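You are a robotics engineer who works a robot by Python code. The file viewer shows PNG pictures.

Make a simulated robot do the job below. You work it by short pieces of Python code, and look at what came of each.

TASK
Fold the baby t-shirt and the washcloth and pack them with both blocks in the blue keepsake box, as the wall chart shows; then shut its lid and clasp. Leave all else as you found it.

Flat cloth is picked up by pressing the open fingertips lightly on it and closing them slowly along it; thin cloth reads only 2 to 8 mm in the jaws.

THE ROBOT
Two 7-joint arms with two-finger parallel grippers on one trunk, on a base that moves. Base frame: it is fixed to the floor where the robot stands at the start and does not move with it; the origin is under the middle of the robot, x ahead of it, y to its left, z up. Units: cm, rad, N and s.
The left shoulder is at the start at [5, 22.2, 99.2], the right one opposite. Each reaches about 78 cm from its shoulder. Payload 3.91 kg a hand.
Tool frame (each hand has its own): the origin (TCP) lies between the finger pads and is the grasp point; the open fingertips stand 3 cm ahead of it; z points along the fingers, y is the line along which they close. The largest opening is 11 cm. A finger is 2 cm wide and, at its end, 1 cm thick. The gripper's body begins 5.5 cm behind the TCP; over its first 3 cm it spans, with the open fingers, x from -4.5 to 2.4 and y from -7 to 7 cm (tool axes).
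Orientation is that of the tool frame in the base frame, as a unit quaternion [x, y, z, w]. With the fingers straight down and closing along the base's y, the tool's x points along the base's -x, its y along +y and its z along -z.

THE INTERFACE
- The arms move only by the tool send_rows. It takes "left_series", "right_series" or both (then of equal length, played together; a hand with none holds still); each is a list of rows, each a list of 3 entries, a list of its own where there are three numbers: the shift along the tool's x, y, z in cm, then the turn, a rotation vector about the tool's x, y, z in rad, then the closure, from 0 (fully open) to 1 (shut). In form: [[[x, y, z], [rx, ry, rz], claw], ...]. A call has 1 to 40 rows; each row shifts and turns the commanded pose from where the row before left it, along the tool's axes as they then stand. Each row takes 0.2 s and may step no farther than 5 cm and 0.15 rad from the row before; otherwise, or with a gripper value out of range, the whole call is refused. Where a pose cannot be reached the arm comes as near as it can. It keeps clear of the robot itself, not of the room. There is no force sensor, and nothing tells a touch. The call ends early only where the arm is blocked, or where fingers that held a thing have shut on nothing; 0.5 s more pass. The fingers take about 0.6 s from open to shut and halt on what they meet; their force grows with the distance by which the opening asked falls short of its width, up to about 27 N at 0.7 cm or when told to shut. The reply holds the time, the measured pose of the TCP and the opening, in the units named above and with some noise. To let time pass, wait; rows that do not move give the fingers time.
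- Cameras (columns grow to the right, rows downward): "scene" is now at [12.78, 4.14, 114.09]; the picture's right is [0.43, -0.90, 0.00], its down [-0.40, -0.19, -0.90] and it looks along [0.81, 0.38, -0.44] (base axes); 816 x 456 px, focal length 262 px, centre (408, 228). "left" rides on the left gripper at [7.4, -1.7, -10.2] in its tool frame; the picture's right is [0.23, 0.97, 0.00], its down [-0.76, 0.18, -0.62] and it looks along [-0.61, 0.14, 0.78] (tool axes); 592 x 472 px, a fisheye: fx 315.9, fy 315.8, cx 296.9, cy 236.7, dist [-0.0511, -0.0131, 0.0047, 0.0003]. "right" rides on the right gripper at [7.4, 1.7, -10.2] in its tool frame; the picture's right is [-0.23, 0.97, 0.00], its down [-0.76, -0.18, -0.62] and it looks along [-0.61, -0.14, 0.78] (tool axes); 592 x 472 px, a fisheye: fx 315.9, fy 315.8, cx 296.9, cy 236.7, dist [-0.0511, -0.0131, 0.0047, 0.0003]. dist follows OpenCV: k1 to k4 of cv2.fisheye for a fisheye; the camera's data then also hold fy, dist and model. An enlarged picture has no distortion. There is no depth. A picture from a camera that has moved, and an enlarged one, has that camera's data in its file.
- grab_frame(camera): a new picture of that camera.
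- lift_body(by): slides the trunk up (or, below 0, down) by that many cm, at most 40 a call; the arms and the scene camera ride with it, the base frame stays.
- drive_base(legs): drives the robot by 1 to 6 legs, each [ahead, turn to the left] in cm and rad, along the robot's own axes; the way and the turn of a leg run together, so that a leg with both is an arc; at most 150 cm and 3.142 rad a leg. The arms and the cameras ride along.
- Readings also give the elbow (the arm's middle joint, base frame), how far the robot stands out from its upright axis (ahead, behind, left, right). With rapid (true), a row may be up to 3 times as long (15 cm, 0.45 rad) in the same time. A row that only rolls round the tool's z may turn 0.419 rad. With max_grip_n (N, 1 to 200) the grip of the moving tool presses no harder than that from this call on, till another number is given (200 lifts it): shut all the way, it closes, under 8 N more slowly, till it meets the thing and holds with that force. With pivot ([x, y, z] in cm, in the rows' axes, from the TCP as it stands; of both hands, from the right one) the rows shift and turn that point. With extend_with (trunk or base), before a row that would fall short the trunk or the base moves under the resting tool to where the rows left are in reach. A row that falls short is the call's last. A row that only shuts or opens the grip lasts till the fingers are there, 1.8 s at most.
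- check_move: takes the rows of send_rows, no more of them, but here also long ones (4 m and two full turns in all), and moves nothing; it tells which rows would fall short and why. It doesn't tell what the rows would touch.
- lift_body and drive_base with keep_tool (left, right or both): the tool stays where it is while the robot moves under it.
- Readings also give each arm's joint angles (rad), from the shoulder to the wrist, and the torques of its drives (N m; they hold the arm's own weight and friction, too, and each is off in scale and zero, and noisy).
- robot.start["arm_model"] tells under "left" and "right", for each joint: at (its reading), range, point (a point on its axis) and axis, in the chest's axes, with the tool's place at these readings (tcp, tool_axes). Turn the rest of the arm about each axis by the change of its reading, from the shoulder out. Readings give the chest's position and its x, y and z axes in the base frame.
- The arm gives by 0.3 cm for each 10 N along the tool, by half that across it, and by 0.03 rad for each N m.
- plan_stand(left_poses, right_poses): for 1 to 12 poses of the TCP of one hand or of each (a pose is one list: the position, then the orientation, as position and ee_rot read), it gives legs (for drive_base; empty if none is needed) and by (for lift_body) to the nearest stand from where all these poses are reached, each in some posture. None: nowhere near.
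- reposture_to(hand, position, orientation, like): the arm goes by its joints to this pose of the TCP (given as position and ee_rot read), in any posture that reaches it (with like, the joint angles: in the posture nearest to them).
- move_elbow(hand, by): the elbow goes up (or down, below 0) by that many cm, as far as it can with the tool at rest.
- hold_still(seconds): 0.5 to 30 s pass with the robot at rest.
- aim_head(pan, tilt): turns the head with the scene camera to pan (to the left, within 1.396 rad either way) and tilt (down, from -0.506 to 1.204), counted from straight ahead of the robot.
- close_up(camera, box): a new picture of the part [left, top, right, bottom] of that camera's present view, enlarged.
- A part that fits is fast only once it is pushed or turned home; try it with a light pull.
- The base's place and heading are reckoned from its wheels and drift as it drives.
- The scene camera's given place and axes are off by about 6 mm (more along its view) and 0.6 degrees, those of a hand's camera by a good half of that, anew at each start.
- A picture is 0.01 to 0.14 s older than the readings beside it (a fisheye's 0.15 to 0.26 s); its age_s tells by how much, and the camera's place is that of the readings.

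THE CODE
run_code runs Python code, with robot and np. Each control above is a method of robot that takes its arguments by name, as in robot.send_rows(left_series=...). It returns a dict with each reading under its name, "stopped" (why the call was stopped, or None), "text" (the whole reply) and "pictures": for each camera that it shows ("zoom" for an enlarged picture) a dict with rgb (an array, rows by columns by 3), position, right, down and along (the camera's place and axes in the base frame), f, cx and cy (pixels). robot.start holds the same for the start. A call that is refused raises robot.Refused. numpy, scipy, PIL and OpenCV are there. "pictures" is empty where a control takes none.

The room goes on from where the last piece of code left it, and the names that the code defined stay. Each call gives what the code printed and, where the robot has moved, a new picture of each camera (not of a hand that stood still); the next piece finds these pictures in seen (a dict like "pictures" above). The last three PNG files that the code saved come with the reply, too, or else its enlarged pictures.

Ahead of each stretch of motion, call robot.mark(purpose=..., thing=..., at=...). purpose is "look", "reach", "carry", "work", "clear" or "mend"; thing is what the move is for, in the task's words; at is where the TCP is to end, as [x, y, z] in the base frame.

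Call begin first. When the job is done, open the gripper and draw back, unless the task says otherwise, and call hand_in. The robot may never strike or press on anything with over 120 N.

Request:
begin()

```text
The code runs in /workdir/runs/start0.
clock: 0.0
left_position: [35.77, 42.9, 100.68]
left_ee_rot: [0.001, 1.0, 0.0, 0.0]
left_finger_gap: 11.02
left_joint angles: [1.852, -0.251, 1.203, 1.667, 1.232, 1.963, 1.604]
left_joint torques: [10.34, -0.97, -4.68, -3.05, -0.09, 0.07, 0.04]
left_elbow: [32.9, 16.6, 108.0]
right_position: [40.24, 3.03, 101.83]
right_ee_rot: [0.0, 1.0, 0.0, 0.0]
right_finger_gap: 11.02
right_joint angles: [1.864, 0.061, -1.208, 1.337, -1.351, 1.997, -1.765]
right_joint torques: [16.55, 0.95, 6.5, -2.19, 0.03, 0.05, -0.18]
right_elbow: [33.3, -22.2, 108.5]
trunk travel left (down, up): [-23.4, 24.8]
robot x, y, heading: [0.22, -0.1, -0.004]
stands out: [45.0, 29.0, 50.0, 29.0]
chest position: [0.0, -0.0, 99.23]
chest axes: [[1.0, 0.0, 0.0], [0.0, 1.0, 0.0], [0.0, 0.0, 1.0]]
head pan, tilt: [0.44, 0.457]
at 0 s; pictures: scene, right, left
```

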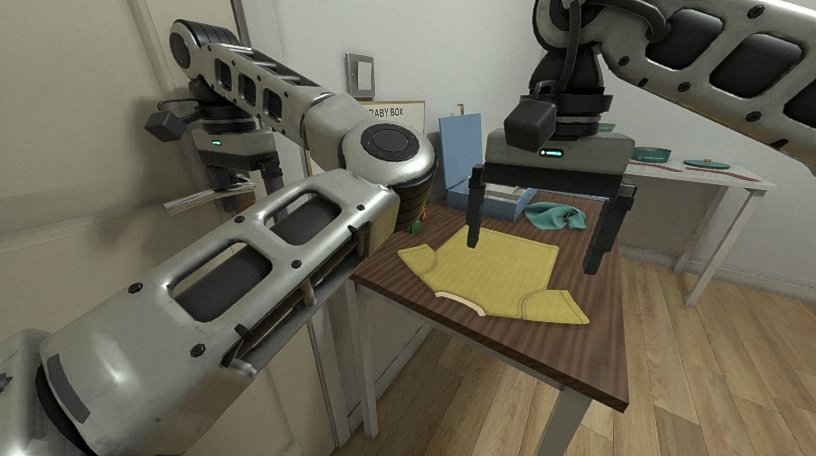

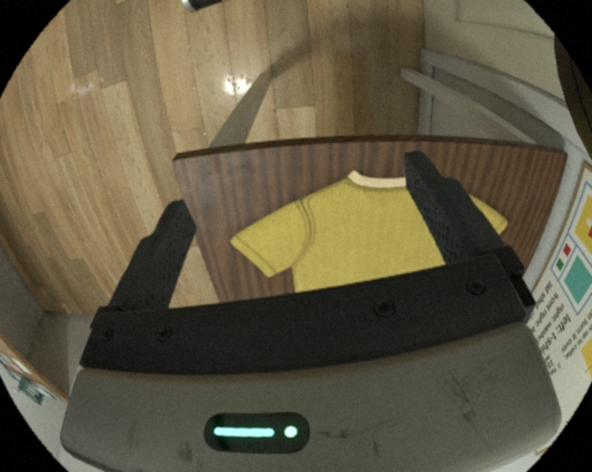

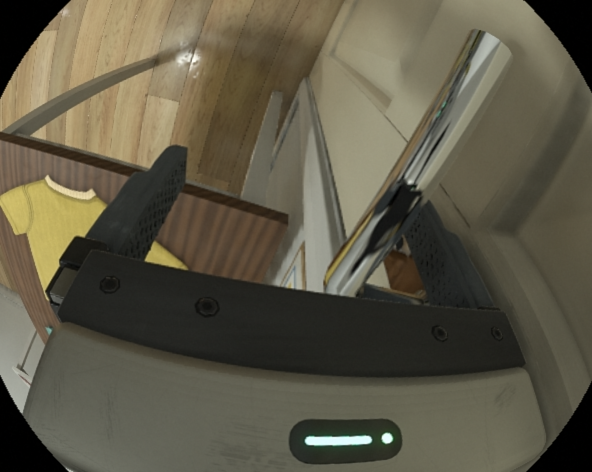

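```python
import os
from PIL import Image
print(robot.start.keys())
print(robot.start["arm_model"])
for k,v in robot.start['pictures'].items():
    print(k,{a:b for a,b in v.items() if a!='rgb'})
r=robot.close_up(camera="scene", box=[300,60,660,262])
Image.fromarray(r['pictures']['zoom']['rgb']).save('z1.png')
print(r['pictures']['zoom']['rgb'].shape)
r=robot.close_up(camera="scene", box=[130,90,330,240])
Image.fromarray(r['pictures']['zoom']['rgb']).save('z2.png')
r=robot.close_up(camera="right", box=[450,130,592,420])
Image.fromarray(r['pictures']['zoom']['rgb']).save('z3.png')
```

```text
dict_keys(['stopped', 'text', 'clock', 'left_position', 'left_ee_rot', 'left_finger_gap', 'left_joint angles', 'left_joint torques', 'left_elbow', 'right_position', 'right_ee_rot', 'right_finger_gap', 'right_joint angles', 'right_joint torques', 'right_elbow', 'trunk travel left (down, up)', 'robot x, y, heading', 'stands out', 'chest position', 'chest axes', 'head pan, tilt', 'pictures', 'arm_model'])
{'left': {'at': [1.85127, -0.2515, 1.20183, 1.66731, 1.23238, 1.96315, 1.60431], 'range': [[-1.15192, 2.96706], [-0.40143, 2.56563], [-2.56563, 2.56563], [0.03491, 2.51327], [-2.86234, 2.86234], [-2.00713, 2.00713], [-3.00197, 3.00197]], 'point': [[5.0, 15.78, 0.0], [5.0, 22.22, 0.0], [13.31, 20.0, 2.39], [32.94, 16.62, 8.8], [35.12, 24.81, 12.95], [35.77, 42.89, 20.45], [35.77, 42.89, 14.95]], 'axis': [[0.0, -1.0, 0.0], [-0.2769, 0.0, 0.9609], [-0.9307, 0.2489, -0.2682], [-0.3445, -0.3493, 0.8714], [-0.033, -0.9231, -0.3831], [-0.9994, 0.0356, 0.0001], [0.0001, -0.0008, 1.0]], 'slides': [False, False, False, False, False, False, False], 'tcp': [35.77, 42.9, 1.45], 'tool_axes': [[-1.0, 0.0021, 0.0001], [0.0021, 1.0, 0.0008], [-0.0001, 0.0008, -1.0]]}, 'right': {'at': [1.86419, 0.06056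, -1.20847, 1.3364, -1.35071, 1.99701, -1.76383], 'range': [[-1.15192, 2.96706], [-0.40143, 2.56563], [-2.56563, 2.56563], [0.03491, 2.51327], [-2.86234, 2.86234], [-2.00713, 2.00713], [-3.00197, 3.00197]], 'point': [[5.0, -15.78, 0.0], [5.0, -22.22, 0.0], [13.53, -22.76, 2.58], [33.34, -22.16, 9.3], [36.83, -14.47, 13.51], [40.25, 3.03, 21.6], [40.25, 3.03, 16.1]], 'axis': [[0.0, -1.0, 0.0], [0.2893, 0.0, -0.9572], [0.9555, -0.0605, 0.2887], [-0.291, -0.3539, 0.8889], [0.1748, 0.8938, 0.413], [-0.9815, 0.1917, 0.0006], [-0.0007, -0.0003, -1.0]], 'slides': [False, False, False, False, False, False, False], 'tcp': [40.24, 3.03, 2.6], 'tool_axes': [[-1.0, -0.0001, 0.0007], [-0.0001, 1.0, -0.0003], [-0.0007, -0.0003, -1.0]]}}
scene {'position': array([ 12.78,   4.14, 114.09]), 'right': array([ 0.4262, -0.9046,  0.    ]), 'down': array([-0.3999, -0.1884, -0.897 ]), 'along': array([ 0.8114,  0.3823, -0.442 ]), 'f': 261.7, 'cx': 408.0, 'cy': 228.0, 'age_s': 0.094}
right {'position': array([ 32.82,   4.77, 112.02]), 'right': array([ 0.2263,  0.9741, -0.0022]), 'down': array([ 0.7621, -0.1757,  0.6232]), 'along': array([ 0.6066, -0.1426, -0.7821]), 'f': 315.9, 'cx': 296.9, 'cy': 236.7, 'fy': 315.8, 'dist': array([-0.0511, -0.0131,  0.0047,  0.0003]), 'model': 'fisheye', 'age_s': 0.203}
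left {'position': array([ 28.43,  41.03, 110.88]), 'right': array([-0.2259,  0.9741, -0.0011]), 'down': array([0.7619, 0.1774, 0.6229]), 'along': array([ 0.6069,  0.1399, -0.7823]), 'f': 315.9, 'cx': 296.9, 'cy': 236.7, 'fy': 315.8, 'dist': array([-0.0511, -0.0131,  0.0047,  0.0003]), 'model': 'fisheye', 'age_s': 0.163}
(456, 816, 3)
at 0 s; pictures: z1.png, z2.png, z3.png
```

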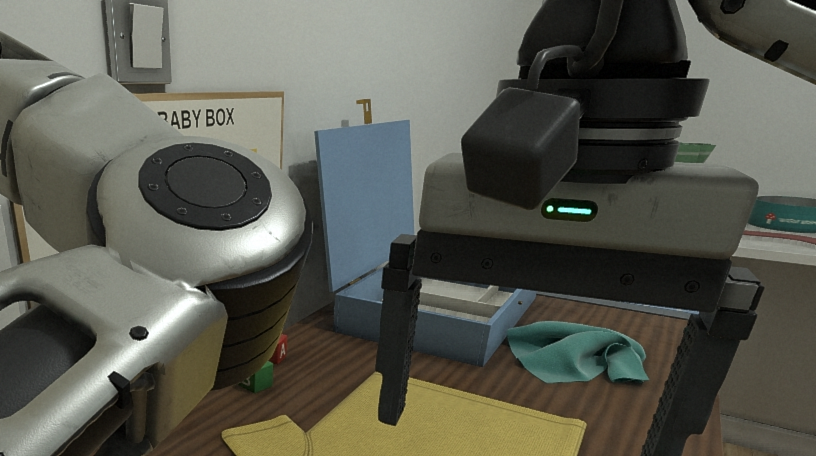

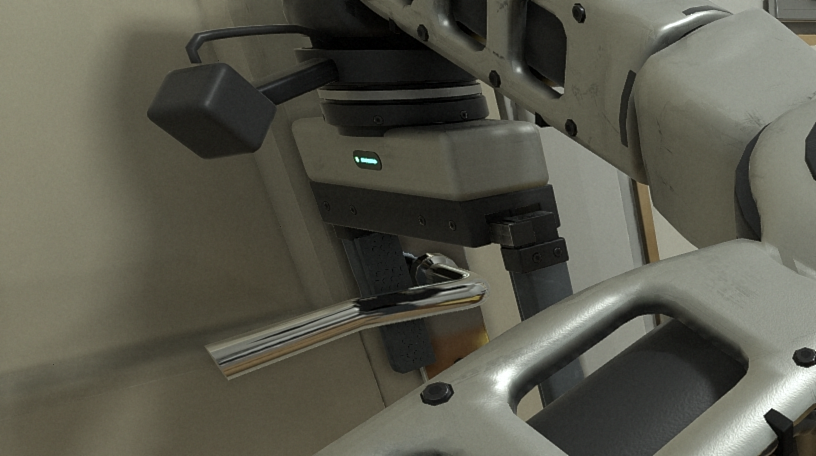

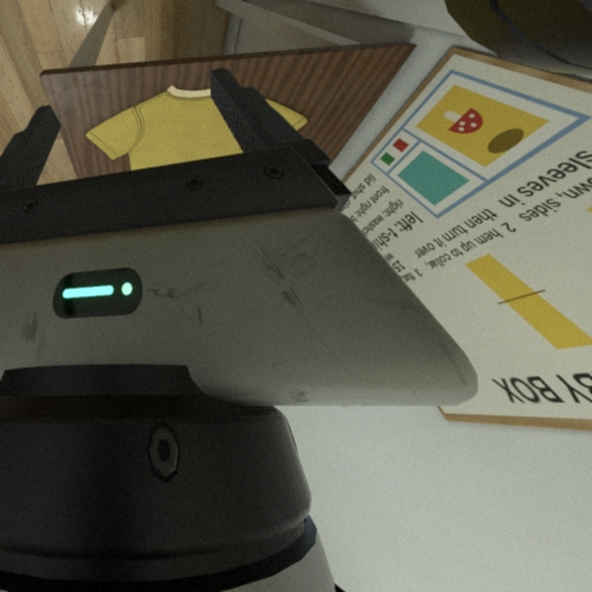

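```python
import cv2
from scipy.spatial.transform import Rotation as Rot
np.set_printoptions(precision=2, suppress=True, linewidth=150)
def ray(p,u,v):
    if p.get('model')=='fisheye':
        K=np.array([[p['f'],0,p['cx']],[0,p['fy'],p['cy']],[0,0,1.]])
        x=(u-p['cx'])/p['f']; y=(v-p['cy'])/p['fy']
        td=np.hypot(x,y); k=p['dist']; t=td
        for _ in range(30):
            f=t*(1+k[0]*t**2+k[1]*t**4+k[2]*t**6+k[3]*t**8)-td
            df=1+3*k[0]*t**2+5*k[1]*t**4+7*k[2]*t**6+9*k[3]*t**8
            t-=f/df
        s=np.sin(t)/max(td,1e-9)
        d=np.array(p['right'])*x*s+np.array(p['down'])*y*s+np.array(p['along'])*np.cos(t)
    else:
        d=np.array(p['right'])*(u-p['cx'])/p['f']+np.array(p['down'])*(v-p['cy'])/p.get('fy',p['f'])+np.array(p['along'])
    return np.array(p['position'],float), d/np.linalg.norm(d)
def proj(p,P):
    P=np.asarray(P,float); d=P-np.array(p['position'])
    x=d@np.array(p['right']); y=d@np.array(p['down']); z=d@np.array(p['along'])
    if p.get('model')=='fisheye':
        r=np.hypot(x,y); t=np.arctan2(r,z); k=p['dist']
        td=t*(1+k[0]*t**2+k[1]*t**4+k[2]*t**6+k[3]*t**8)
        return np.stack([p['cx']+p['f']*td*x/np.maximum(r,1e-9), p['cy']+p['fy']*td*y/np.maximum(r,1e-9)],-1)
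    return np.stack([p['cx']+p['f']*x/z, p['cy']+p.get('fy',p['f'])*y/z],-1)
def onz(p,u,v,z):
    o,d=ray(p,u,v); return o+d*(z-o[2])/d[2]
def onplane(p,u,v,ax,val):
    o,d=ray(p,u,v); return o+d*(val-o[ax])/d[ax]
def tri(*obs):
    A=np.zeros((3,3)); b=np.zeros(3); rs=[]
    for p,u,v in obs:
        o,d=ray(p,u,v); M=np.eye(3)-np.outer(d,d); A+=M; b+=M@o; rs.append((o,M))
    X=np.linalg.solve(A,b)
    return X,[round(float(np.linalg.norm(M@(X-o))),2) for o,M in rs]
S0=robot.start['pictures']
s,rr,ll=S0['scene'],S0['right'],S0['left']
print('near right',tri((s,627,404),(rr,174,158)))
print('near left',tri((s,351,275),(rr,567,153),(ll,288,218)))
print('sleeve tip',tri((s,590,323),(rr,231,241)))
print('collar',tri((s,484,316),(rr,353,171),(ll,47,176)))
print('handle end',tri((s,166,207),(ll,490,45)))
z=73
for n,(u,v) in dict(hemL=(467,227),hemR=(558,247),boxnear=(513,222),boxleft=(447,207),cloth=(556,215),farR=(617,200),green=(415,232)).items():
    print(n,onz(s,u,v,z))
for uv in [(690,305),(675,272),(370,437),(640,263),(815,300)]:
    print(uv,onz(s,*uv,0))
```

```text
near right (array([ 43.48, -13.07,  78.46]), [0.11, 0.11])
near left (array([53.86, 43.81, 75.45]), [4.16, 2.68, 1.81])
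sleeve tip (array([ 57.61, -10.55,  78.34]), [0.01, 0.01])
collar (array([50.79,  7.18, 78.46]), [0.44, 0.33, 0.13])
handle end (array([ 27.3 ,  46.17, 101.95]), [0.83, 0.83])
hemL [97.95 20.92 73.  ]
hemR [95.97 -8.   73.  ]
boxnear [109.46   6.45  73.  ]
boxleft [113.5  33.3  73. ]
cloth [123.64  -8.26  73.  ]
farR [154.63 -33.86  73.  ]
green [86.42 36.17 73.  ]
(690, 305) [ 199.13 -100.57    0.  ]
(675, 272) [ 239.68 -106.      0.  ]
(370, 437) [55.15 39.91 -0.  ]
(640, 263) [243.36 -86.17   0.  ]
(815, 300) [ 238.75 -174.15    0.  ]
at 0 s; pictures: none, as the robot has not moved
```

```python
z=78.4
for n,(u,v) in dict(nl=(351,275),hemL=(467,227),hemR=(558,247),boxnear=(513,222),boxleft=(447,207),cloth=(556,215),farR=(617,200),green=(415,232),slL=(397,252),slL2=(425,244),slR=(590,323),slR2=(567,290),armR=(546,290),colL=(435,294),colR=(484,316)).items():
    print(n,onz(s,u,v,z))
print(onz(rr,567,153,z),onz(ll,288,218,z))
def zoom(cam,box,name):
    r=robot.close_up(camera=cam, box=box); p=r['pictures']['zoom']
    Image.fromarray(p['rgb']).save(name); return p
p=zoom('right',[500,130,592,420],'z1.png')
Image.fromarray(p['rgb']).rotate(180).save('z1.png')
p2=zoom('scene',[420,150,640,273],'z2.png')
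p3=zoom('scene',[560,90,816,330],'z3.png')
```

```text
nl [51.05 36.42 78.4 ]
hemL [86.75 18.71 78.4 ]
hemR [85.03 -6.41 78.4 ]
boxnear [96.75  6.14 78.4 ]
boxleft [100.26  29.47  78.4 ]
cloth [109.07  -6.63  78.4 ]
farR [135.99 -28.86  78.4 ]
green [76.74 31.96 78.4 ]
slL [64.3  31.58 78.4 ]
slL2 [71.3  26.55 78.4 ]
slR [ 57.54 -10.51  78.4 ]
slR2 [65.98 -7.42 78.4 ]
armR [64.11 -3.46 78.4 ]
colL [53.08 17.04 78.4 ]
colR [51.21  6.84 78.4 ]
[52.   44.08 78.4 ] [50.95 45.07 78.4 ]
at 0 s; pictures: z1.png, z2.png, z3.png
```

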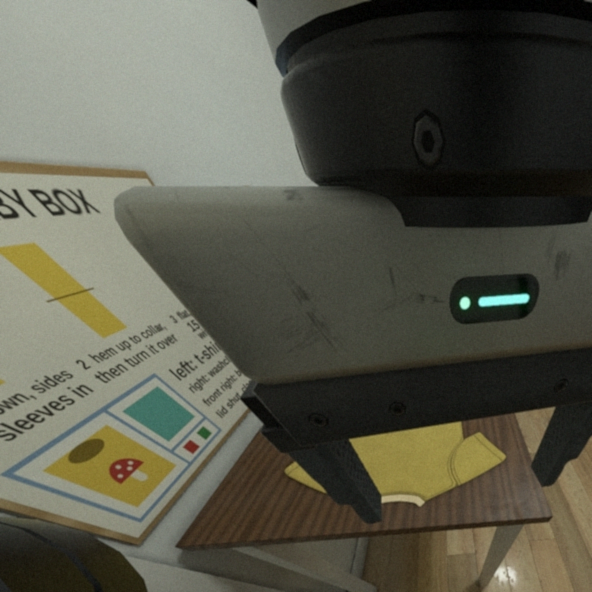

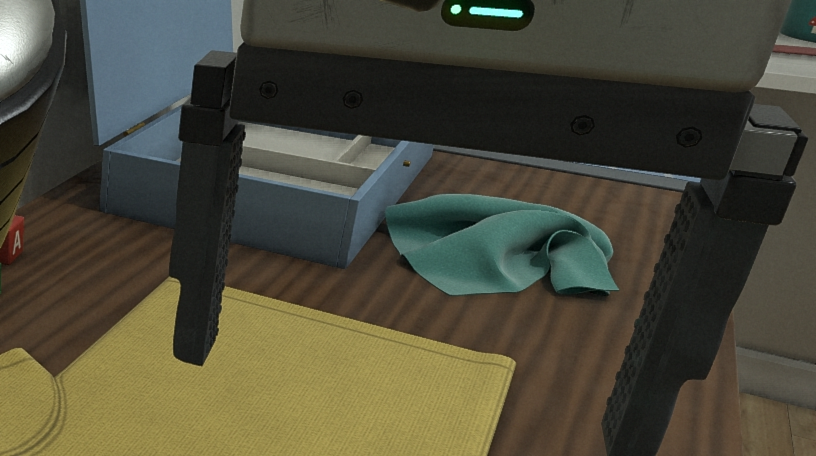

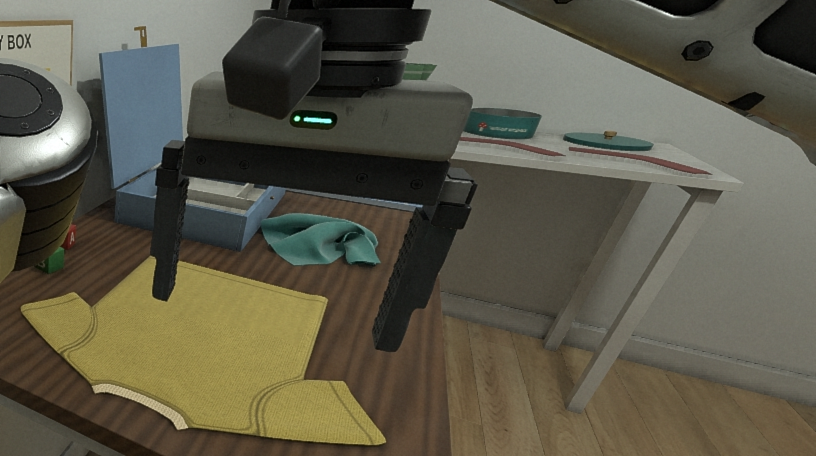

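```python
def show(r):
    for k in ['stopped','clock','left_position','left_ee_rot','left_finger_gap','left_joint angles','left_elbow','right_position','right_ee_rot','right_finger_gap','right_joint angles','right_elbow','robot x, y, heading','chest position','stands out','head pan, tilt']:
        if k in r: print(k,':',r[k])
robot.mark(purpose="clear", thing="door handle", at=[35.8,42.9,115.7])
r=robot.lift_body(by=15, keep_tool="right"); show(r)
robot.mark(purpose="look", thing="floor beside the table", at=[35.8,42.9,115.7])
r=robot.aim_head(pan=-0.6, tilt=0.75); print(r['text']); last=r
```

```text
stopped : None
clock : 2.7
left_position : [35.73, 42.92, 115.6]
left_ee_rot : [0.001, 1.0, 0.0, 0.0]
left_finger_gap : 11.02
left_joint angles : [1.852, -0.251, 1.203, 1.669, 1.23, 1.962, 1.604]
left_elbow : [32.9, 16.6, 123.0]
right_position : [40.24, 3.03, 101.76]
right_ee_rot : [0.0, 1.0, 0.0, 0.0]
right_finger_gap : 11.02
right_joint angles : [1.592, 0.15, -1.381, 1.59, -1.545, 1.765, -1.696]
right_elbow : [34.7, -24.7, 115.2]
robot x, y, heading : [0.22, -0.1, -0.004]
chest position : [-0.0, 0.0, 114.17]
stands out : [45.0, 29.0, 50.0, 30.0]
head pan, tilt : [0.44, 0.457]
clock: 4.4
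left_position: [35.73, 42.91, 115.66]
left_ee_rot: [0.001, 1.0, 0.0, 0.0]
left_finger_gap: 11.02
left_joint angles: [1.854, -0.251, 1.203, 1.667, 1.23, 1.962, 1.604]
left_joint torques: [10.09, -0.99, -4.76, -3.0, -0.05, 0.08, 0.01]
left_elbow: [32.9, 16.6, 123.0]
right_position: [40.24, 3.03, 101.82]
right_ee_rot: [0.0, 1.0, 0.0, 0.0]
right_finger_gap: 11.02
right_joint angles: [1.593, 0.15, -1.379, 1.59, -1.545, 1.766, -1.696]
right_joint torques: [16.93, 0.05, 7.63, -1.06, 0.04, 0.04, -0.16]
right_elbow: [34.7, -24.7, 115.2]
trunk travel left (down, up): [-38.4, 9.8]
robot x, y, heading: [0.22, -0.1, -0.004]
stands out: [45.0, 29.0, 50.0, 30.0]
chest position: [-0.0, 0.0, 114.15]
chest axes: [[1.0, 0.0, 0.0], [0.0, 1.0, 0.0], [0.0, 0.0, 1.0]]
head pan, tilt: [-0.6, 0.749]
at 4 s; pictures: scene, left
```

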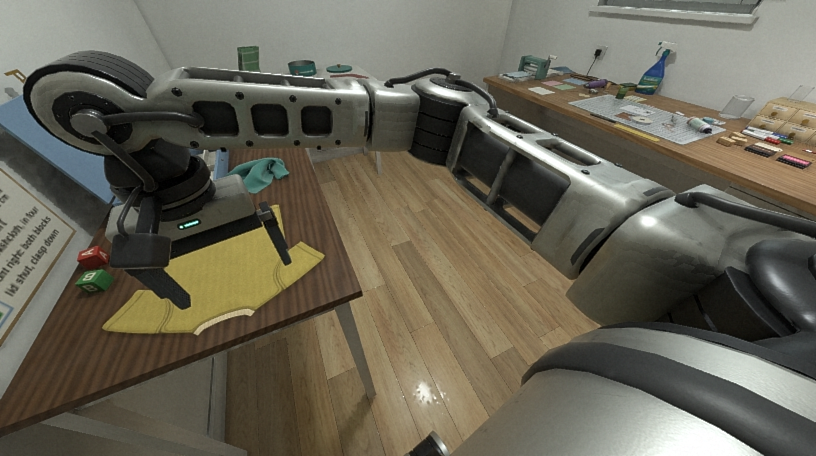

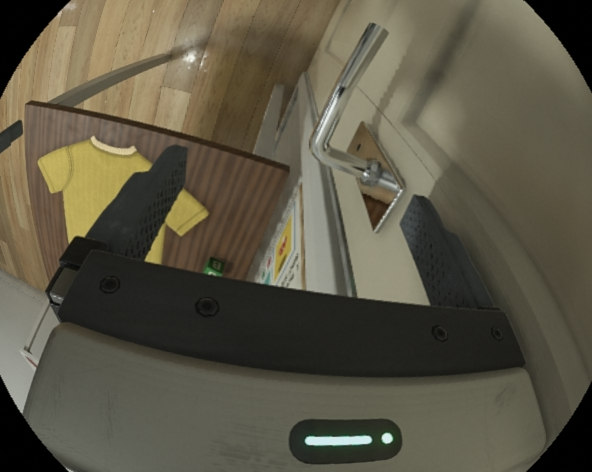

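```python
s1=seen['scene']; print({a:b for a,b in s1.items() if a!='rgb'})
for n,(u,v) in dict(nr=(361,293),mid=(308,150),slR=(325,256),slL=(103,328),cloth=(260,178)).items(): print(n,onz(s1,u,v,78.4))
print('leg',onz(s1,372,398,0),'wheel',onz(s1,430,440,10))
for uv in [(484,78),(816,205)]: print('bench',onz(s1,*uv,90),onz(s1,*uv,75))
print('sidetable leg',onz(s1,380,174,0))
AM=robot.start['arm_model']
def fk(side,q):
    m=AM[side]; R=np.eye(3); t=np.zeros(3); pts=[];axs=[]
    for i in range(7):
        p=R@np.array(m['point'][i])+t; a=R@np.array(m['axis'][i]); a/=np.linalg.norm(a)
        pts.append(p); axs.append(a)
        Ri=Rot.from_rotvec(a*(q[i]-m['at'][i])).as_matrix()
        R=Ri@R; t=Ri@(t-p)+p
    return R@np.array(m['tcp'])+t, R@np.array(m['tool_axes']).T, np.array(pts), np.array(axs)
P,R,pts,_=fk('right',last['right_joint angles']); print(P+last['chest position'],R,pts)
for sd in ['left','right']:
    P,R,pts,ax=fk(sd,[0,0,0,0,0,0,0]); print(sd,P,pts,ax,sep='\n')
p=zoom('scene',[0,140,200,380],'z1.png')
```

```text
{'position': array([ 11.2 ,  -4.92, 126.31]), 'right': array([-0.56, -0.83,  0.  ]), 'down': array([-0.56,  0.38, -0.73]), 'along': array([ 0.6 , -0.41, -0.68]), 'f': 261.7, 'cx': 408.0, 'cy': 228.0, 'age_s': 0.096}
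nr [ 42.66 -14.35  78.4 ]
mid [113.53 -26.96  78.4 ]
slR [ 56.86 -11.91  78.4 ]
slL [63.46 29.75 78.4 ]
cloth [102.55  -6.71  78.4 ]
leg [ 45.85 -10.42   0.  ] wheel [ 20.51 -20.58  10.  ]
bench [ 117.33 -126.48   90.  ] [ 161.17 -176.7    75.  ]
bench [  -2.13 -107.07   90.  ] [  -7.63 -149.27   75.  ]
sidetable leg [ 197.44 -101.41   -0.  ]
[ 40.24   3.03 101.82] [[-1.  0.  0.]
 [ 0.  1. -0.]
 [-0. -0. -1.]] [[  5.   -15.78   0.  ]
 [  5.   -22.22   0.  ]
 [ 13.83 -23.55   0.2 ]
 [ 34.7  -24.73   1.04]
 [ 37.82 -16.02   2.88]
 [ 40.23   3.04   6.67]
 [ 40.24   3.04   1.17]]
left
[  5.01  22.21 -77.56]
[[  5.    15.78   0.  ]
 [  5.    22.22   0.  ]
 [  5.    22.22  -8.93]
 [  7.    22.22 -29.76]
 [  5.    22.21 -38.98]
 [  5.    22.22 -58.56]
 [  5.    22.22 -64.06]]
[[ 0. -1.  0.]
 [ 1.  0.  0.]
 [-0.  0.  1.]
 [ 0. -1.  0.]
 [-0.  0.  1.]
 [ 0. -1.  0.]
 [-0.  0.  1.]]
right
[  5.   -22.21 -77.56]
[[  5.   -15.78   0.  ]
 [  5.   -22.22   0.  ]
 [  5.   -22.22  -8.93]
 [  7.   -22.22 -29.76]
 [  5.   -22.22 -38.98]
 [  5.   -22.22 -58.56]
 [  4.99 -22.22 -64.06]]
[[ 0. -1.  0.]
 [-1.  0. -0.]
 [ 0.  0. -1.]
 [-0. -1. -0.]
 [ 0.  0. -1.]
 [-0. -1. -0.]
 [ 0.  0. -1.]]
at 4 s; pictures: z1.png
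```

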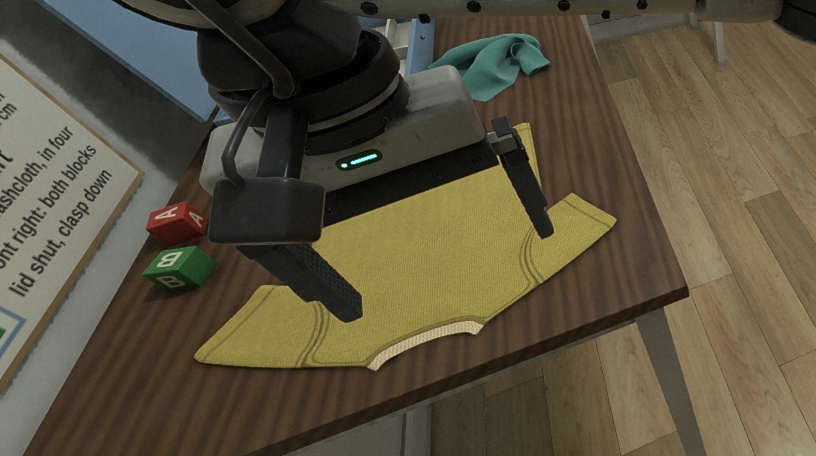

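```python
def simlegs(legs,p):
    x,y,h=p; out=[]
    for a,t in legs:
        for i in range(50):
            x+=a/50*np.cos(h+t/100); y+=a/50*np.sin(h+t/100); h+=t/50; out.append((x,y,h))
    return np.array(out)
legs=[[0,-1.35],[26,0],[54,1.197],[20,0],[14,1.571]]
tr=simlegs(legs,last['robot x, y, heading'])
U0=np.array([.988,-.156]);V0=np.array([.156,.988]);C0=np.array([43,-13.7])
print(tr[-1],(tr[-1,:2]-C0)@U0,(tr[-1,:2]-C0)@V0,np.min(np.linalg.norm(tr[:,:2]-[45.9,-10.4],axis=1)),tr[:,1].min())
robot.mark(purpose="reach", thing="baby t-shirt", at=[76,-15,101.8])
r=robot.drive_base(legs=legs); show(r); last=r
```

```text
[ 72.77 -56.06   1.41] 36.018048928342736 -37.2108102961314 42.39533563302744 -63.58301728177687
stopped : None
clock : 17.8
left_position : [36.87, -12.56, 115.72]
left_ee_rot : [-0.651, 0.759, 0.0, 0.0]
left_finger_gap : 11.02
left_joint angles : [1.854, -0.25, 1.201, 1.663, 1.23, 1.965, 1.606]
left_elbow : [62.4, -19.4, 123.0]
right_position : [76.99, -14.18, 101.8]
right_ee_rot : [-0.651, 0.759, 0.0, 0.0]
right_finger_gap : 11.02
right_joint angles : [1.593, 0.15, -1.379, 1.588, -1.545, 1.765, -1.698]
right_elbow : [103.6, -23.9, 115.2]
robot x, y, heading : [73.99, -54.27, 1.416]
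chest position : [73.86, -54.44, 114.15]
stands out : [45.0, 29.0, 50.0, 30.0]
head pan, tilt : [-0.6, 0.749]
at 18 s; pictures: scene, right, left
```

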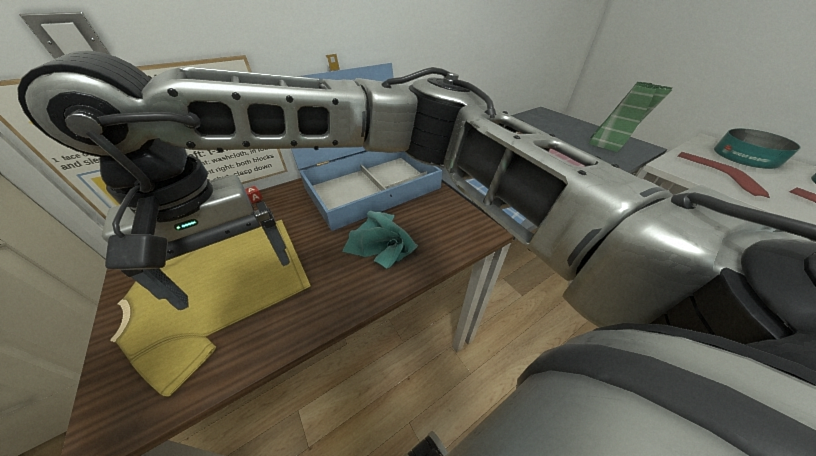

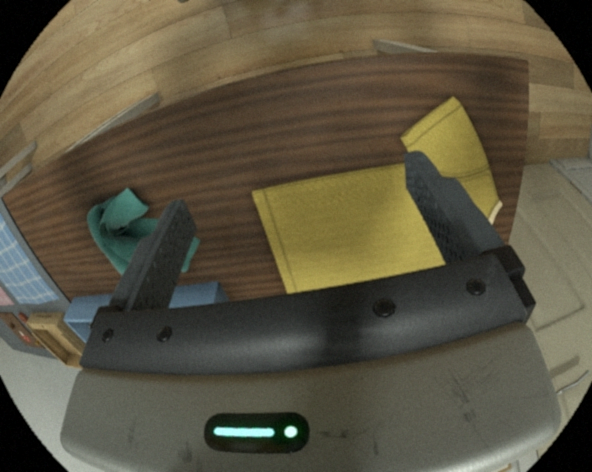

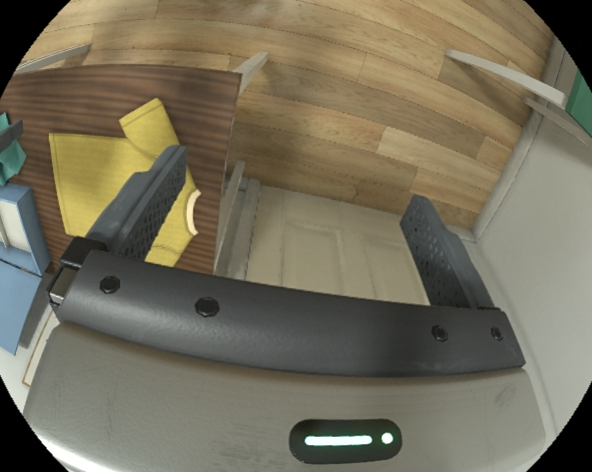

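```python
S1=dict(seen); s,rr,ll=S1['scene'],S1['right'],S1['left']
print('hem near',tri((s,310,287),(rr,252,191),(ll,49,134)))
print('sleeve tip',tri((s,166,396),(rr,455,96),(ll,158,98)))
print('sleeve low',tri((s,215,347),(rr,401,138),(ll,119,121)))
print('corner',tri((rr,528,60),(ll,241,73)))
z=78.3
a=onz(rr,528,60,z); b=onz(rr,5,194,z); print(a,b,np.degrees(np.arctan2(*(b-a)[[1,0]])),np.linalg.norm(b-a))
a2=onz(s,140,440,z); b2=onz(s,512,237,z); print(a2,b2,np.degrees(np.arctan2(*(b2-a2)[[1,0]])))
from scipy.optimize import least_squares
def ik(side,P,R,q0,wq=0.02,elb=None):
    lo,hi=np.array(AM[side]['range']).T
    def f(q):
        p,Rr,pts,_=fk(side,q)
        e=[p-P,20*Rot.from_matrix(Rr@R.T).as_rotvec(),wq*(q-q0)]
        return np.concatenate(e)
    r=least_squares(f,np.clip(q0,lo+.03,hi-.03),bounds=(lo+.02,hi-.02))
    p,Rr,pts,_=fk(side,r.x)
    return r.x,np.linalg.norm(r.fun[:6]),pts[3]
RD=np.diag([-1.,1,-1])
def Rc(yaw=0,tilt=0,flip=False):
    R=Rot.from_euler('z',yaw).as_matrix()@Rot.from_euler('y',-tilt).as_matrix()@RD
    return R@Rot.from_euler('z',np.pi).as_matrix() if flip else R
for sd,sg in [('left',1),('right',-1)]:
  for flip in [False,True]:
    for P,t in [([62,20*sg,-25],.6),([55,15*sg,-25],.4),([30,20*sg,-25],.4),([40,20*sg,-25],-.4)]:
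        q0=np.array([0.6,0.6,0.6*sg,1.3,0.8*sg,-0.5,0.])
        best=min([ik(sd,np.array(P,float),Rc(0,t,flip),q0+np.array([0,0,0,0,a,b,c])) for a,b in [(0,0),(0,1.5),(1.5*sg,1.5)] for c in [-2,0,2]],key=lambda x:x[1])
        print(sd,flip,P,t,best)
```

```text
hem near (array([87.15, -5.19, 77.91]), [0.31, 0.47, 0.19])
sleeve tip (array([59.71, -8.9 , 77.91]), [0.94, 0.61, 0.53])
sleeve low (array([67.88, -5.52, 77.93]), [0.69, 0.6, 0.31])
corner (array([ 45.47, -12.46,  77.58]), [0.48, 0.48])
[ 46.05 -12.16  78.3 ] [131.76 -26.6   78.3 ] -9.564782011443544 86.91614911668644
[ 56.94 -12.78  78.3 ] [133.12 -27.41  78.3 ] -10.873077660438158
left False [62, 20, -25] 0.6 (array([ 0.75, -0.38,  0.42,  1.41,  2.73,  1.41,  2.82]), np.float64(2.5298762577092866e-05), array([ 25.37,  11.9 , -19.18]))
left False [55, 15, -25] 0.4 (array([ 0.87,  0.42, -0.79,  1.59,  0.62, -1.65,  0.72]), np.float64(3.9765298463848386e-05), array([ 27.13,  33.16, -16.73]))
left False [30, 20, -25] 0.4 (array([ 0.24,  0.68, -0.49,  2.49,  0.58, -1.99,  0.9 ]), np.float64(2.6157934272784473), array([ 12.38,  40.19, -22.63]))
left False [40, 20, -25] -0.4 (array([ 1.05,  0.68, -1.08,  1.63,  1.5 , -1.99,  0.91]), np.float64(8.664605703113312e-05), array([ 26.51,  39.6 , -11.17]))
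left True [62, 20, -25] 0.6 (array([ 0.71, -0.29,  0.29,  1.41,  2.83,  1.44, -0.22]), np.float64(1.7023971488920176e-05), array([ 25.24,  14.3 , -20.42]))
left True [55, 15, -25] 0.4 (array([ 0.62, -0.38,  0.15,  1.59,  2.73,  1.74, -0.15]), np.float64(2.0766446368913275e-05), array([ 22.61,  11.43, -21.51]))
left True [30, 20, -25] 0.4 (array([ 0.24,  0.68, -0.49,  2.49,  0.58, -1.99, -2.24]), np.float64(2.613969307797414), array([ 12.38,  40.19, -22.63]))
left True [40, 20, -25] -0.4 (array([ 1.06,  0.69, -1.1 ,  1.63, -1.64,  1.98,  0.91]), np.float64(6.044334157338707e-05), array([ 26.55,  39.67, -10.97]))
right False [62, -20, -25] 0.6 (array([ 0.97,  0.52, -0.9 ,  1.41, -2.51,  1.29, -2.48]), np.float64(1.5240624387276838e-05), array([ 27.55, -35.76, -14.07]))
right False [55, -15, -25] 0.4 (array([ 0.96,  0.49, -0.94,  1.59, -2.41,  1.58, -2.34]), np.float64(1.7140315767952525e-05), array([ 27.83, -34.87, -14.44]))
right False [30, -20, -25] 0.4 (array([ 2.11,  0.78, -2.55,  2.49, -2.19,  0.99, -1.31]), np.float64(2.604464865541545), array([ 24.63, -42.41,   9.83]))
right False [40, -20, -25] -0.4 (array([ 1.12,  0.71, -1.18,  1.63, -1.59,  1.93, -2.23]), np.float64(2.4574371982817584e-05), array([ 26.81, -40.13,  -9.66]))
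right True [62, -20, -25] 0.6 (array([ 0.84,  0.41, -0.65,  1.41, -2.67,  1.38,  0.51]), np.float64(2.4935878537521385e-05), array([ 26.74, -32.89, -17.41]))
right True [55, -15, -25] 0.4 (array([ 1.06,  0.54, -1.08,  1.59, -2.32,  1.51,  0.88]), np.float64(2.85121932857673e-05), array([ 28.44, -36.08, -12.17]))
right True [30, -20, -25] 0.4 (array([ 2.11,  0.78, -2.55,  2.49, -2.19,  0.99,  1.83]), np.float64(2.6043074521885563), array([ 24.64, -42.4 ,   9.84]))
right True [40, -20, -25] -0.4 (array([ 1.12,  0.71, -1.19,  1.63, -1.59,  1.92,  0.91]), np.float64(3.375814453196189e-05), array([ 26.82, -40.14,  -9.61]))
at 18 s; pictures: none, as the robot has not moved
```

```python
from scipy.spatial.transform import Slerp
TH=np.radians(-9.7); C=np.array([45.8,-12.3,0.])
def RT(): return Rot.from_euler('z',TH).as_matrix()
def T2B(p): return np.asarray(p,float)@RT().T+C
def B2T(P): return (np.asarray(P,float)-C)@RT()
def Rt(yaw=0,tilt=0,roll=0):
    # yaw: heading of the lean, from +v, to the left; tilt: fingers lean towards that heading; roll about the fingers; camera on the far side at roll 0
    return RT()@Rot.from_euler('z',np.pi/2+yaw).as_matrix()@Rot.from_euler('y',-tilt).as_matrix()@np.diag([1.,-1,-1])@Rot.from_euler('z',roll).as_matrix()
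def cur(side):
    return np.array(last[side+'_position'],float), Rot.from_quat(last[side+'_ee_rot']).as_matrix()
GRIP={'left':0.,'right':0.}
def gap2c(g): return float(np.clip(1-g/11.0,0,1))
def rows_from(side,poses,start=None):
    P,R=start if start is not None else cur(side); rows=[]
    for Pn,Rn,c in poses:
        rows.append([(R.T@(Pn-P)).tolist(),Rot.from_matrix(R.T@Rn).as_rotvec().tolist(),float(c)]); P,R=Pn,Rn
    return rows
def ease(n):
    t=np.arange(1,n+1)/n
    return 0.5*t+0.5*(3*t**2-2*t**3)
def seg(a,b,n=None,step=3.5,rstep=0.11,smooth=True):
    (P0,R0,c0),(P1,R1,c1)=a,b
    rv=Rot.from_matrix(R0.T@R1).as_rotvec()
    if n is None: n=max(1,int(np.ceil(max(np.linalg.norm(P1-P0)/step,np.linalg.norm(rv)/rstep))))
    ts=ease(n) if smooth else np.arange(1,n+1)/n
    return [(P0+(P1-P0)*t,R0@Rot.from_rotvec(rv*t).as_matrix(),c0+(c1-c0)*t) for t in ts]
def now(side): 
    P,R=cur(side); return (P,R,GRIP[side])
def check(left=None,right=None):
    kw={}
    if left: kw['left_series']=rows_from('left',left)
    if right: kw['right_series']=rows_from('right',right)
    r=robot.check_move(**kw); print(r['text']); return r
def brief(r=None):
    r=r or last
    print('stopped',r['stopped'],'t',r['clock'],'chest',B2T(r['chest position']))
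    for sd in ['left','right']:
        print(sd,B2T(r[sd+'_position']),'gap',r[sd+'_finger_gap'],'q',np.array(r[sd+'_joint angles']),'elb',B2T(r[sd+'_elbow']),'tq',np.array(r[sd+'_joint torques']))
def go(left=None,right=None,quiet=False,**kw):
    global last
    if left: kw['left_series']=rows_from('left',left)
    if right: kw['right_series']=rows_from('right',right)
    r=robot.send_rows(**kw); last=r
    if left: GRIP['left']=left[-1][2]
    if right: GRIP['right']=right[-1][2]
    if not quiet or r['stopped']: brief(r)
    return r
n=26
def ready(side,Pt):
    P0,R0=cur(side); P1=T2B(Pt); out=[]
    for t in ease(n):
        # roll from camera-near (-pi) to camera-far (0): clockwise from above
        Rk=Rt(0,0.5*t,-np.pi*(1-t))
        dR=Rot.from_matrix(R0@Rt(0,0,-np.pi).T).as_rotvec()*(1-t)
        out.append((P0+(P1-P0)*t,Rot.from_rotvec(dR).as_matrix()@Rk,0.6*t))
    return out
n=28
L=ready('left',[12,8,94]); Rr=ready('right',[58,8,94])
print(B2T(cur('left')[0]),B2T(cur('right')[0]),max(np.linalg.norm(r[1]) for r in rows_from('left',L)))
print(Rot.from_matrix(L[5][1]@L[0][1].T).as_rotvec())
check(L,Rr)
```

```text
[ -8.76  -1.76 115.72] [ 31.06   3.4  101.8 ] 0.14256921265532385
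[ 0.07  0.01 -0.46]
left hand would fall short: row 9, 10, 11, 12, 13, 14, 15, 16, 17, 18, 20 (row 9: joint 2, 6 at its end (1 is at the shoulder); short by 0.8 cm and 0.07 rad; another posture of the arm reaches the last pose; with extend_with the robot looks for a place from which the rows are in reach)
at 18 s; pictures: scene
```

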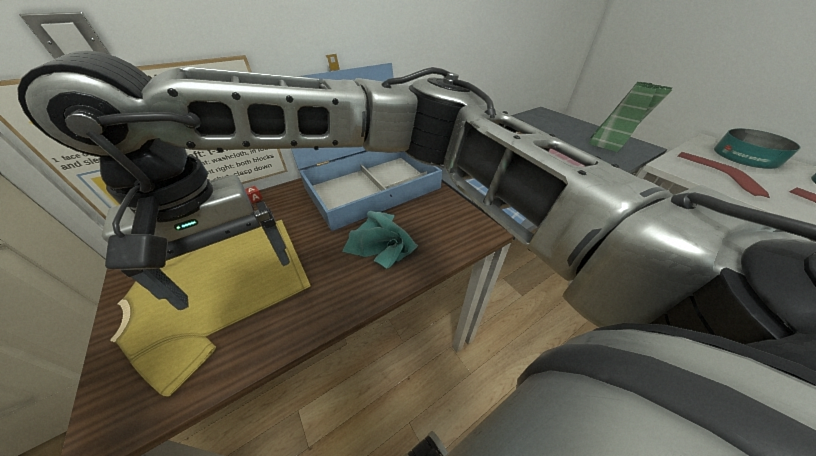

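```python
def chestT(r=None):
    r=r or last
    return np.array(r['chest position'],float), np.array(r['chest axes'],float).T
def ikw(side,P,R,q0,chest=None,wq=0.02):
    cp,cR=chest or chestT()
    q,e,el=ik(side,cR.T@(P-cp),cR.T@R,np.array(q0,float),wq)
    return q,round(float(e),2),B2T(cp+cR@el)
qs=[1.0,0.6,-1.0,1.6,-2.3,1.5,0.85]
PL=T2B([12,10,96]); RL=Rt(0,0.5)
qL=ikw('left',PL,RL,qs); print(qL)
robot.mark(purpose="reach", thing="baby t-shirt", at=PL.tolist())
try:
    r=robot.reposture_to(hand='left',position=PL.tolist(),orientation=Rot.from_matrix(RL).as_quat().tolist(),like=qL[0].tolist()); last=r; brief()
    Rr=ready('right',[56,10,96]); Rr=[(p,R_,0.) for p,R_,c in Rr]
    robot.mark(purpose="reach", thing="baby t-shirt", at=Rr[-1][0].tolist())
    go(right=Rr)
    robot.mark(purpose="look", thing="wall chart", at=Rr[-1][0].tolist())
    last=robot.aim_head(pan=0.0,tilt=0.7)
except robot.Refused as e: print('refused',e)
```

```text
(array([ 0.97,  0.9 , -0.9 ,  2.08, -2.23,  1.6 ,  0.93]), 0.0, array([-10.12, -15.53, 104.03]))
stopped None t 23.2 chest [ 34.76 -36.81 114.12]
left [11.98  9.94 95.96] gap 11.02 q [ 0.96  0.89 -0.89  2.08 -2.24  1.62  0.92] elb [-10.03 -15.51 103.7 ] tq [ 8.68  2.56  5.13  0.37 -0.46 -0.26  0.05]
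right [ 31.04   3.38 101.83] gap 11.02 q [ 1.59  0.15 -1.38  1.59 -1.54  1.77 -1.7 ] elb [ 58.93  -1.7  115.2 ] tq [16.96  0.15  7.8  -1.38  0.01  0.06 -0.16]
stopped None t 29.3 chest [ 34.75 -36.8  114.08]
left [11.99  9.95 95.96] gap 11.02 q [ 0.96  0.89 -0.89  2.08 -2.24  1.62  0.92] elb [-10.03 -15.51 103.7 ] tq [ 8.93  2.38  5.13  0.23 -0.45 -0.2   0.01]
right [56.08 10.03 95.95] gap 11.02 q [ 1.32  1.01 -1.33  2.11 -2.12  1.43  1.11] elb [ 80.71 -14.   110.2 ] tq [13.08  1.22  7.39 -0.31 -0.51 -0.42 -0.14]
at 31 s; pictures: scene, right, left
```

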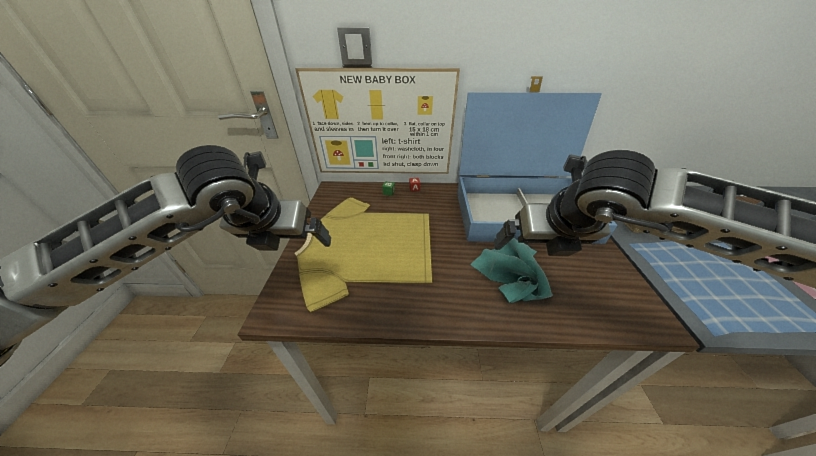

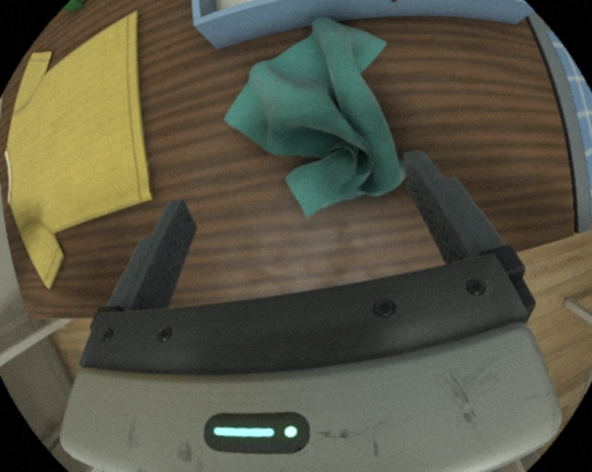

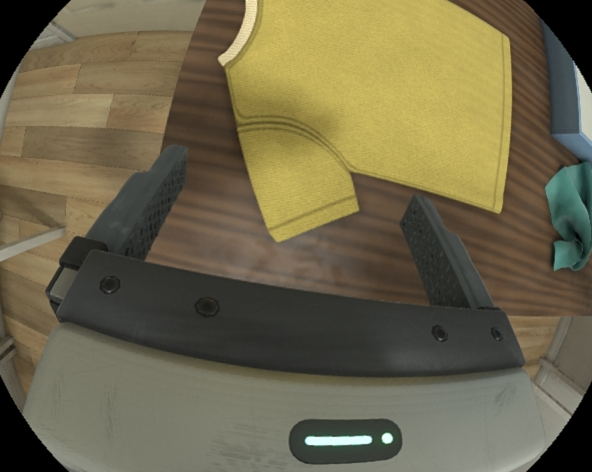

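```python
S2=dict(seen)
zc=zoom('scene',[285,62,475,180],'z1.png')
zc2=zoom('scene',[305,85,455,140],'z2.png')
zb=zoom('scene',[440,60,640,260],'z3.png')
```

```text
at 31 s; pictures: z1.png, z2.png, z3.png
```

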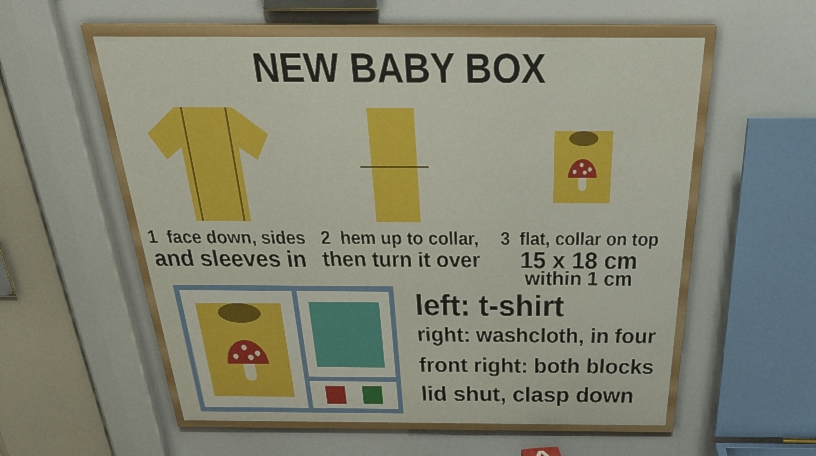

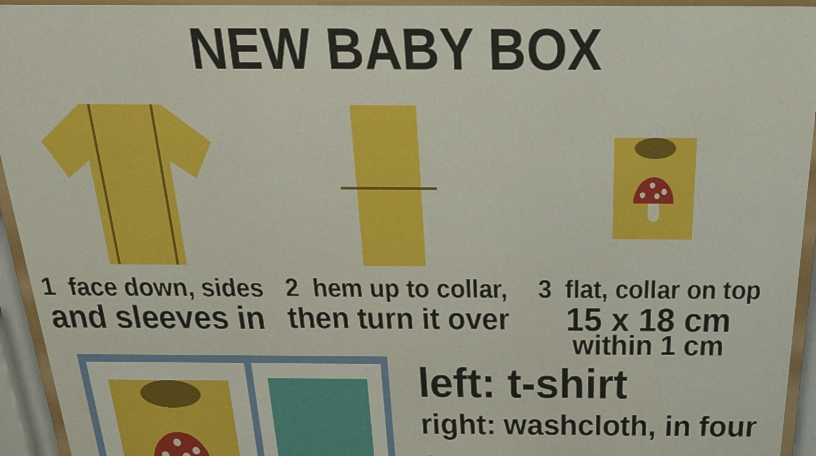

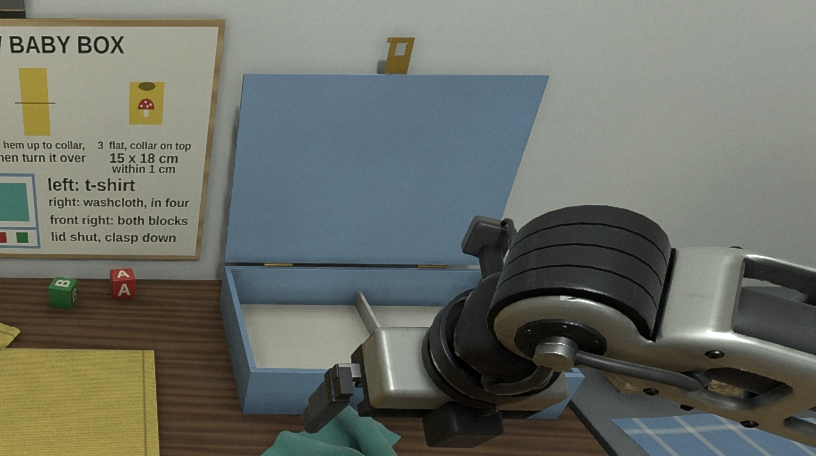

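```python
ZT=78.0
def ortho(p,u0,u1,v0,v1,z=None,sc=16,grid=5,name=None,marks=()):
    z=ZT if z is None else z
    W=int((u1-u0)*sc); H=int((v1-v0)*sc)
    uu,vv=np.meshgrid(u0+(np.arange(W)+.5)/sc, v1-(np.arange(H)+.5)/sc)
    P=T2B(np.stack([uu,vv,np.full_like(uu,z)],-1))
    px=proj(p,P).astype(np.float32)
    im=cv2.remap(np.ascontiguousarray(p['rgb']),px[...,0],px[...,1],cv2.INTER_CUBIC)
    raw=im.copy()
    if grid:
        ov=im.copy()
        for u in np.arange(np.ceil(u0/grid)*grid,u1,grid):
            x=int((u-u0)*sc); cv2.line(ov,(x,0),(x,H),(255,255,255),1); cv2.putText(im,'%g'%u,(x+2,12),0,.42,(255,255,255),1); cv2.putText(ov,'%g'%u,(x+2,12),0,.42,(255,255,255),1)
        for v in np.arange(np.ceil(v0/grid)*grid,v1,grid):
            y=int((v1-v)*sc); cv2.line(ov,(0,y),(W,y),(255,255,255),1); cv2.putText(im,'%g'%v,(2,y-2),0,.42,(255,255,255),1); cv2.putText(ov,'%g'%v,(2,y-2),0,.42,(255,255,255),1)
        im=cv2.addWeighted(im,.7,ov,.3,0)
    for m in marks: cv2.circle(im,(int((m[0]-u0)*sc),int((v1-m[1])*sc)),3,(255,0,0),-1)
    if name: Image.fromarray(im).save(name)
    return raw
def oz(p,u,v,z=None): return B2T(onz(p,u,v,ZT if z is None else z))
zs=zoom('scene',[230,170,470,345],'z1.png')
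ortho(zs,-3,50,-3,60,name='z2.png')
ortho(S2['left'],-3,50,-3,45,name='z3.png')
s=S2['scene']
print(oz(s,330,424,0),oz(s,546,430,0),oz(s,239,335),oz(s,698,346),oz(s,320,182))
```

```text
[3.02 5.15 0.  ] [88.19  4.66  0.  ] [ 1.25  1.16 78.  ] [88.71  0.48 78.  ] [ 0.95 59.66 78.  ]
at 31 s; pictures: z1.png, z2.png, z3.png
```

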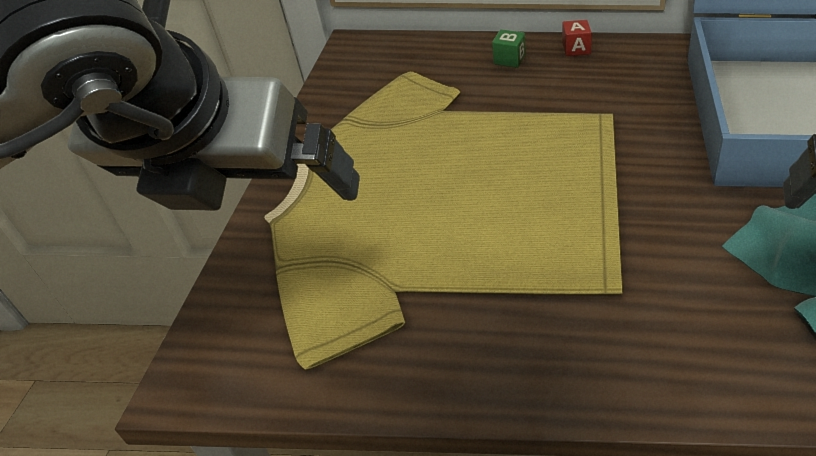

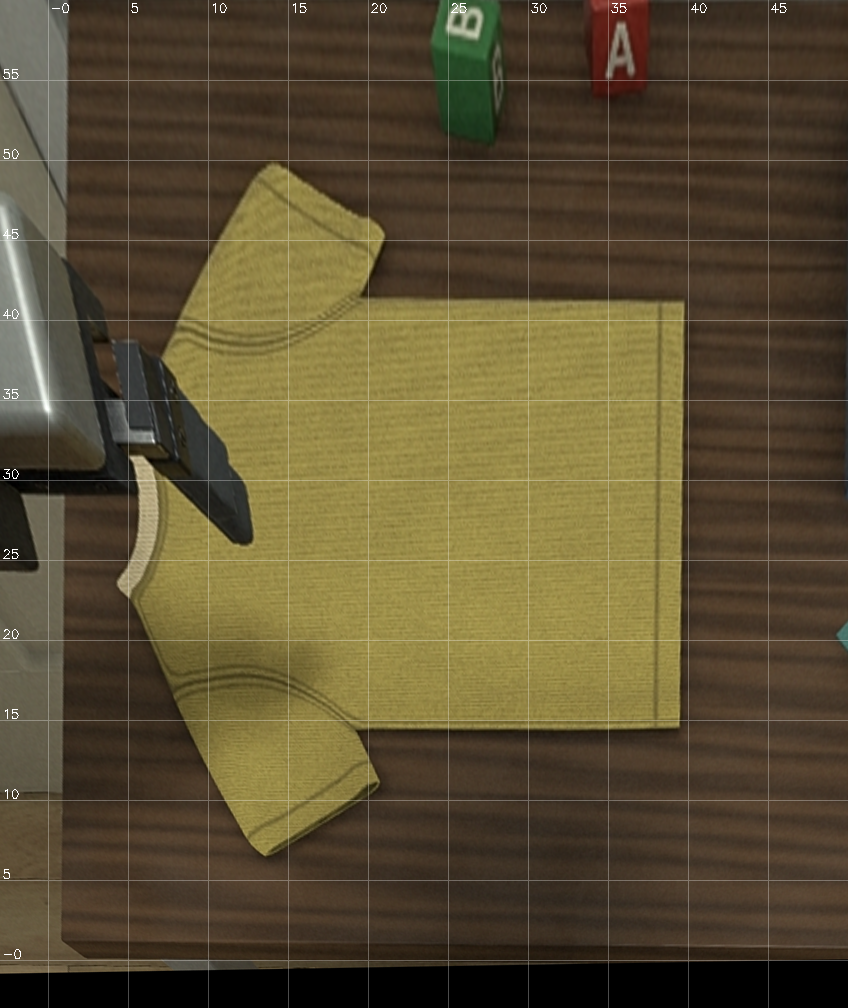

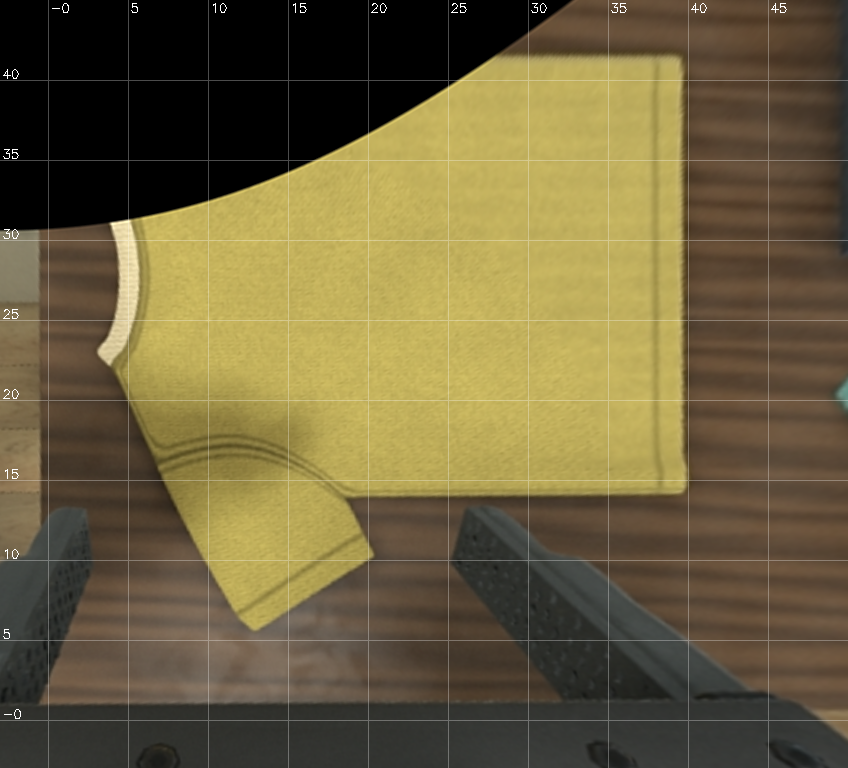

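```python
robot.mark(purpose="look", thing="table edge", at=last['right_position'])
last=robot.aim_head(pan=0.0,tilt=1.15)
```

```text
at 32 s; pictures: scene
```

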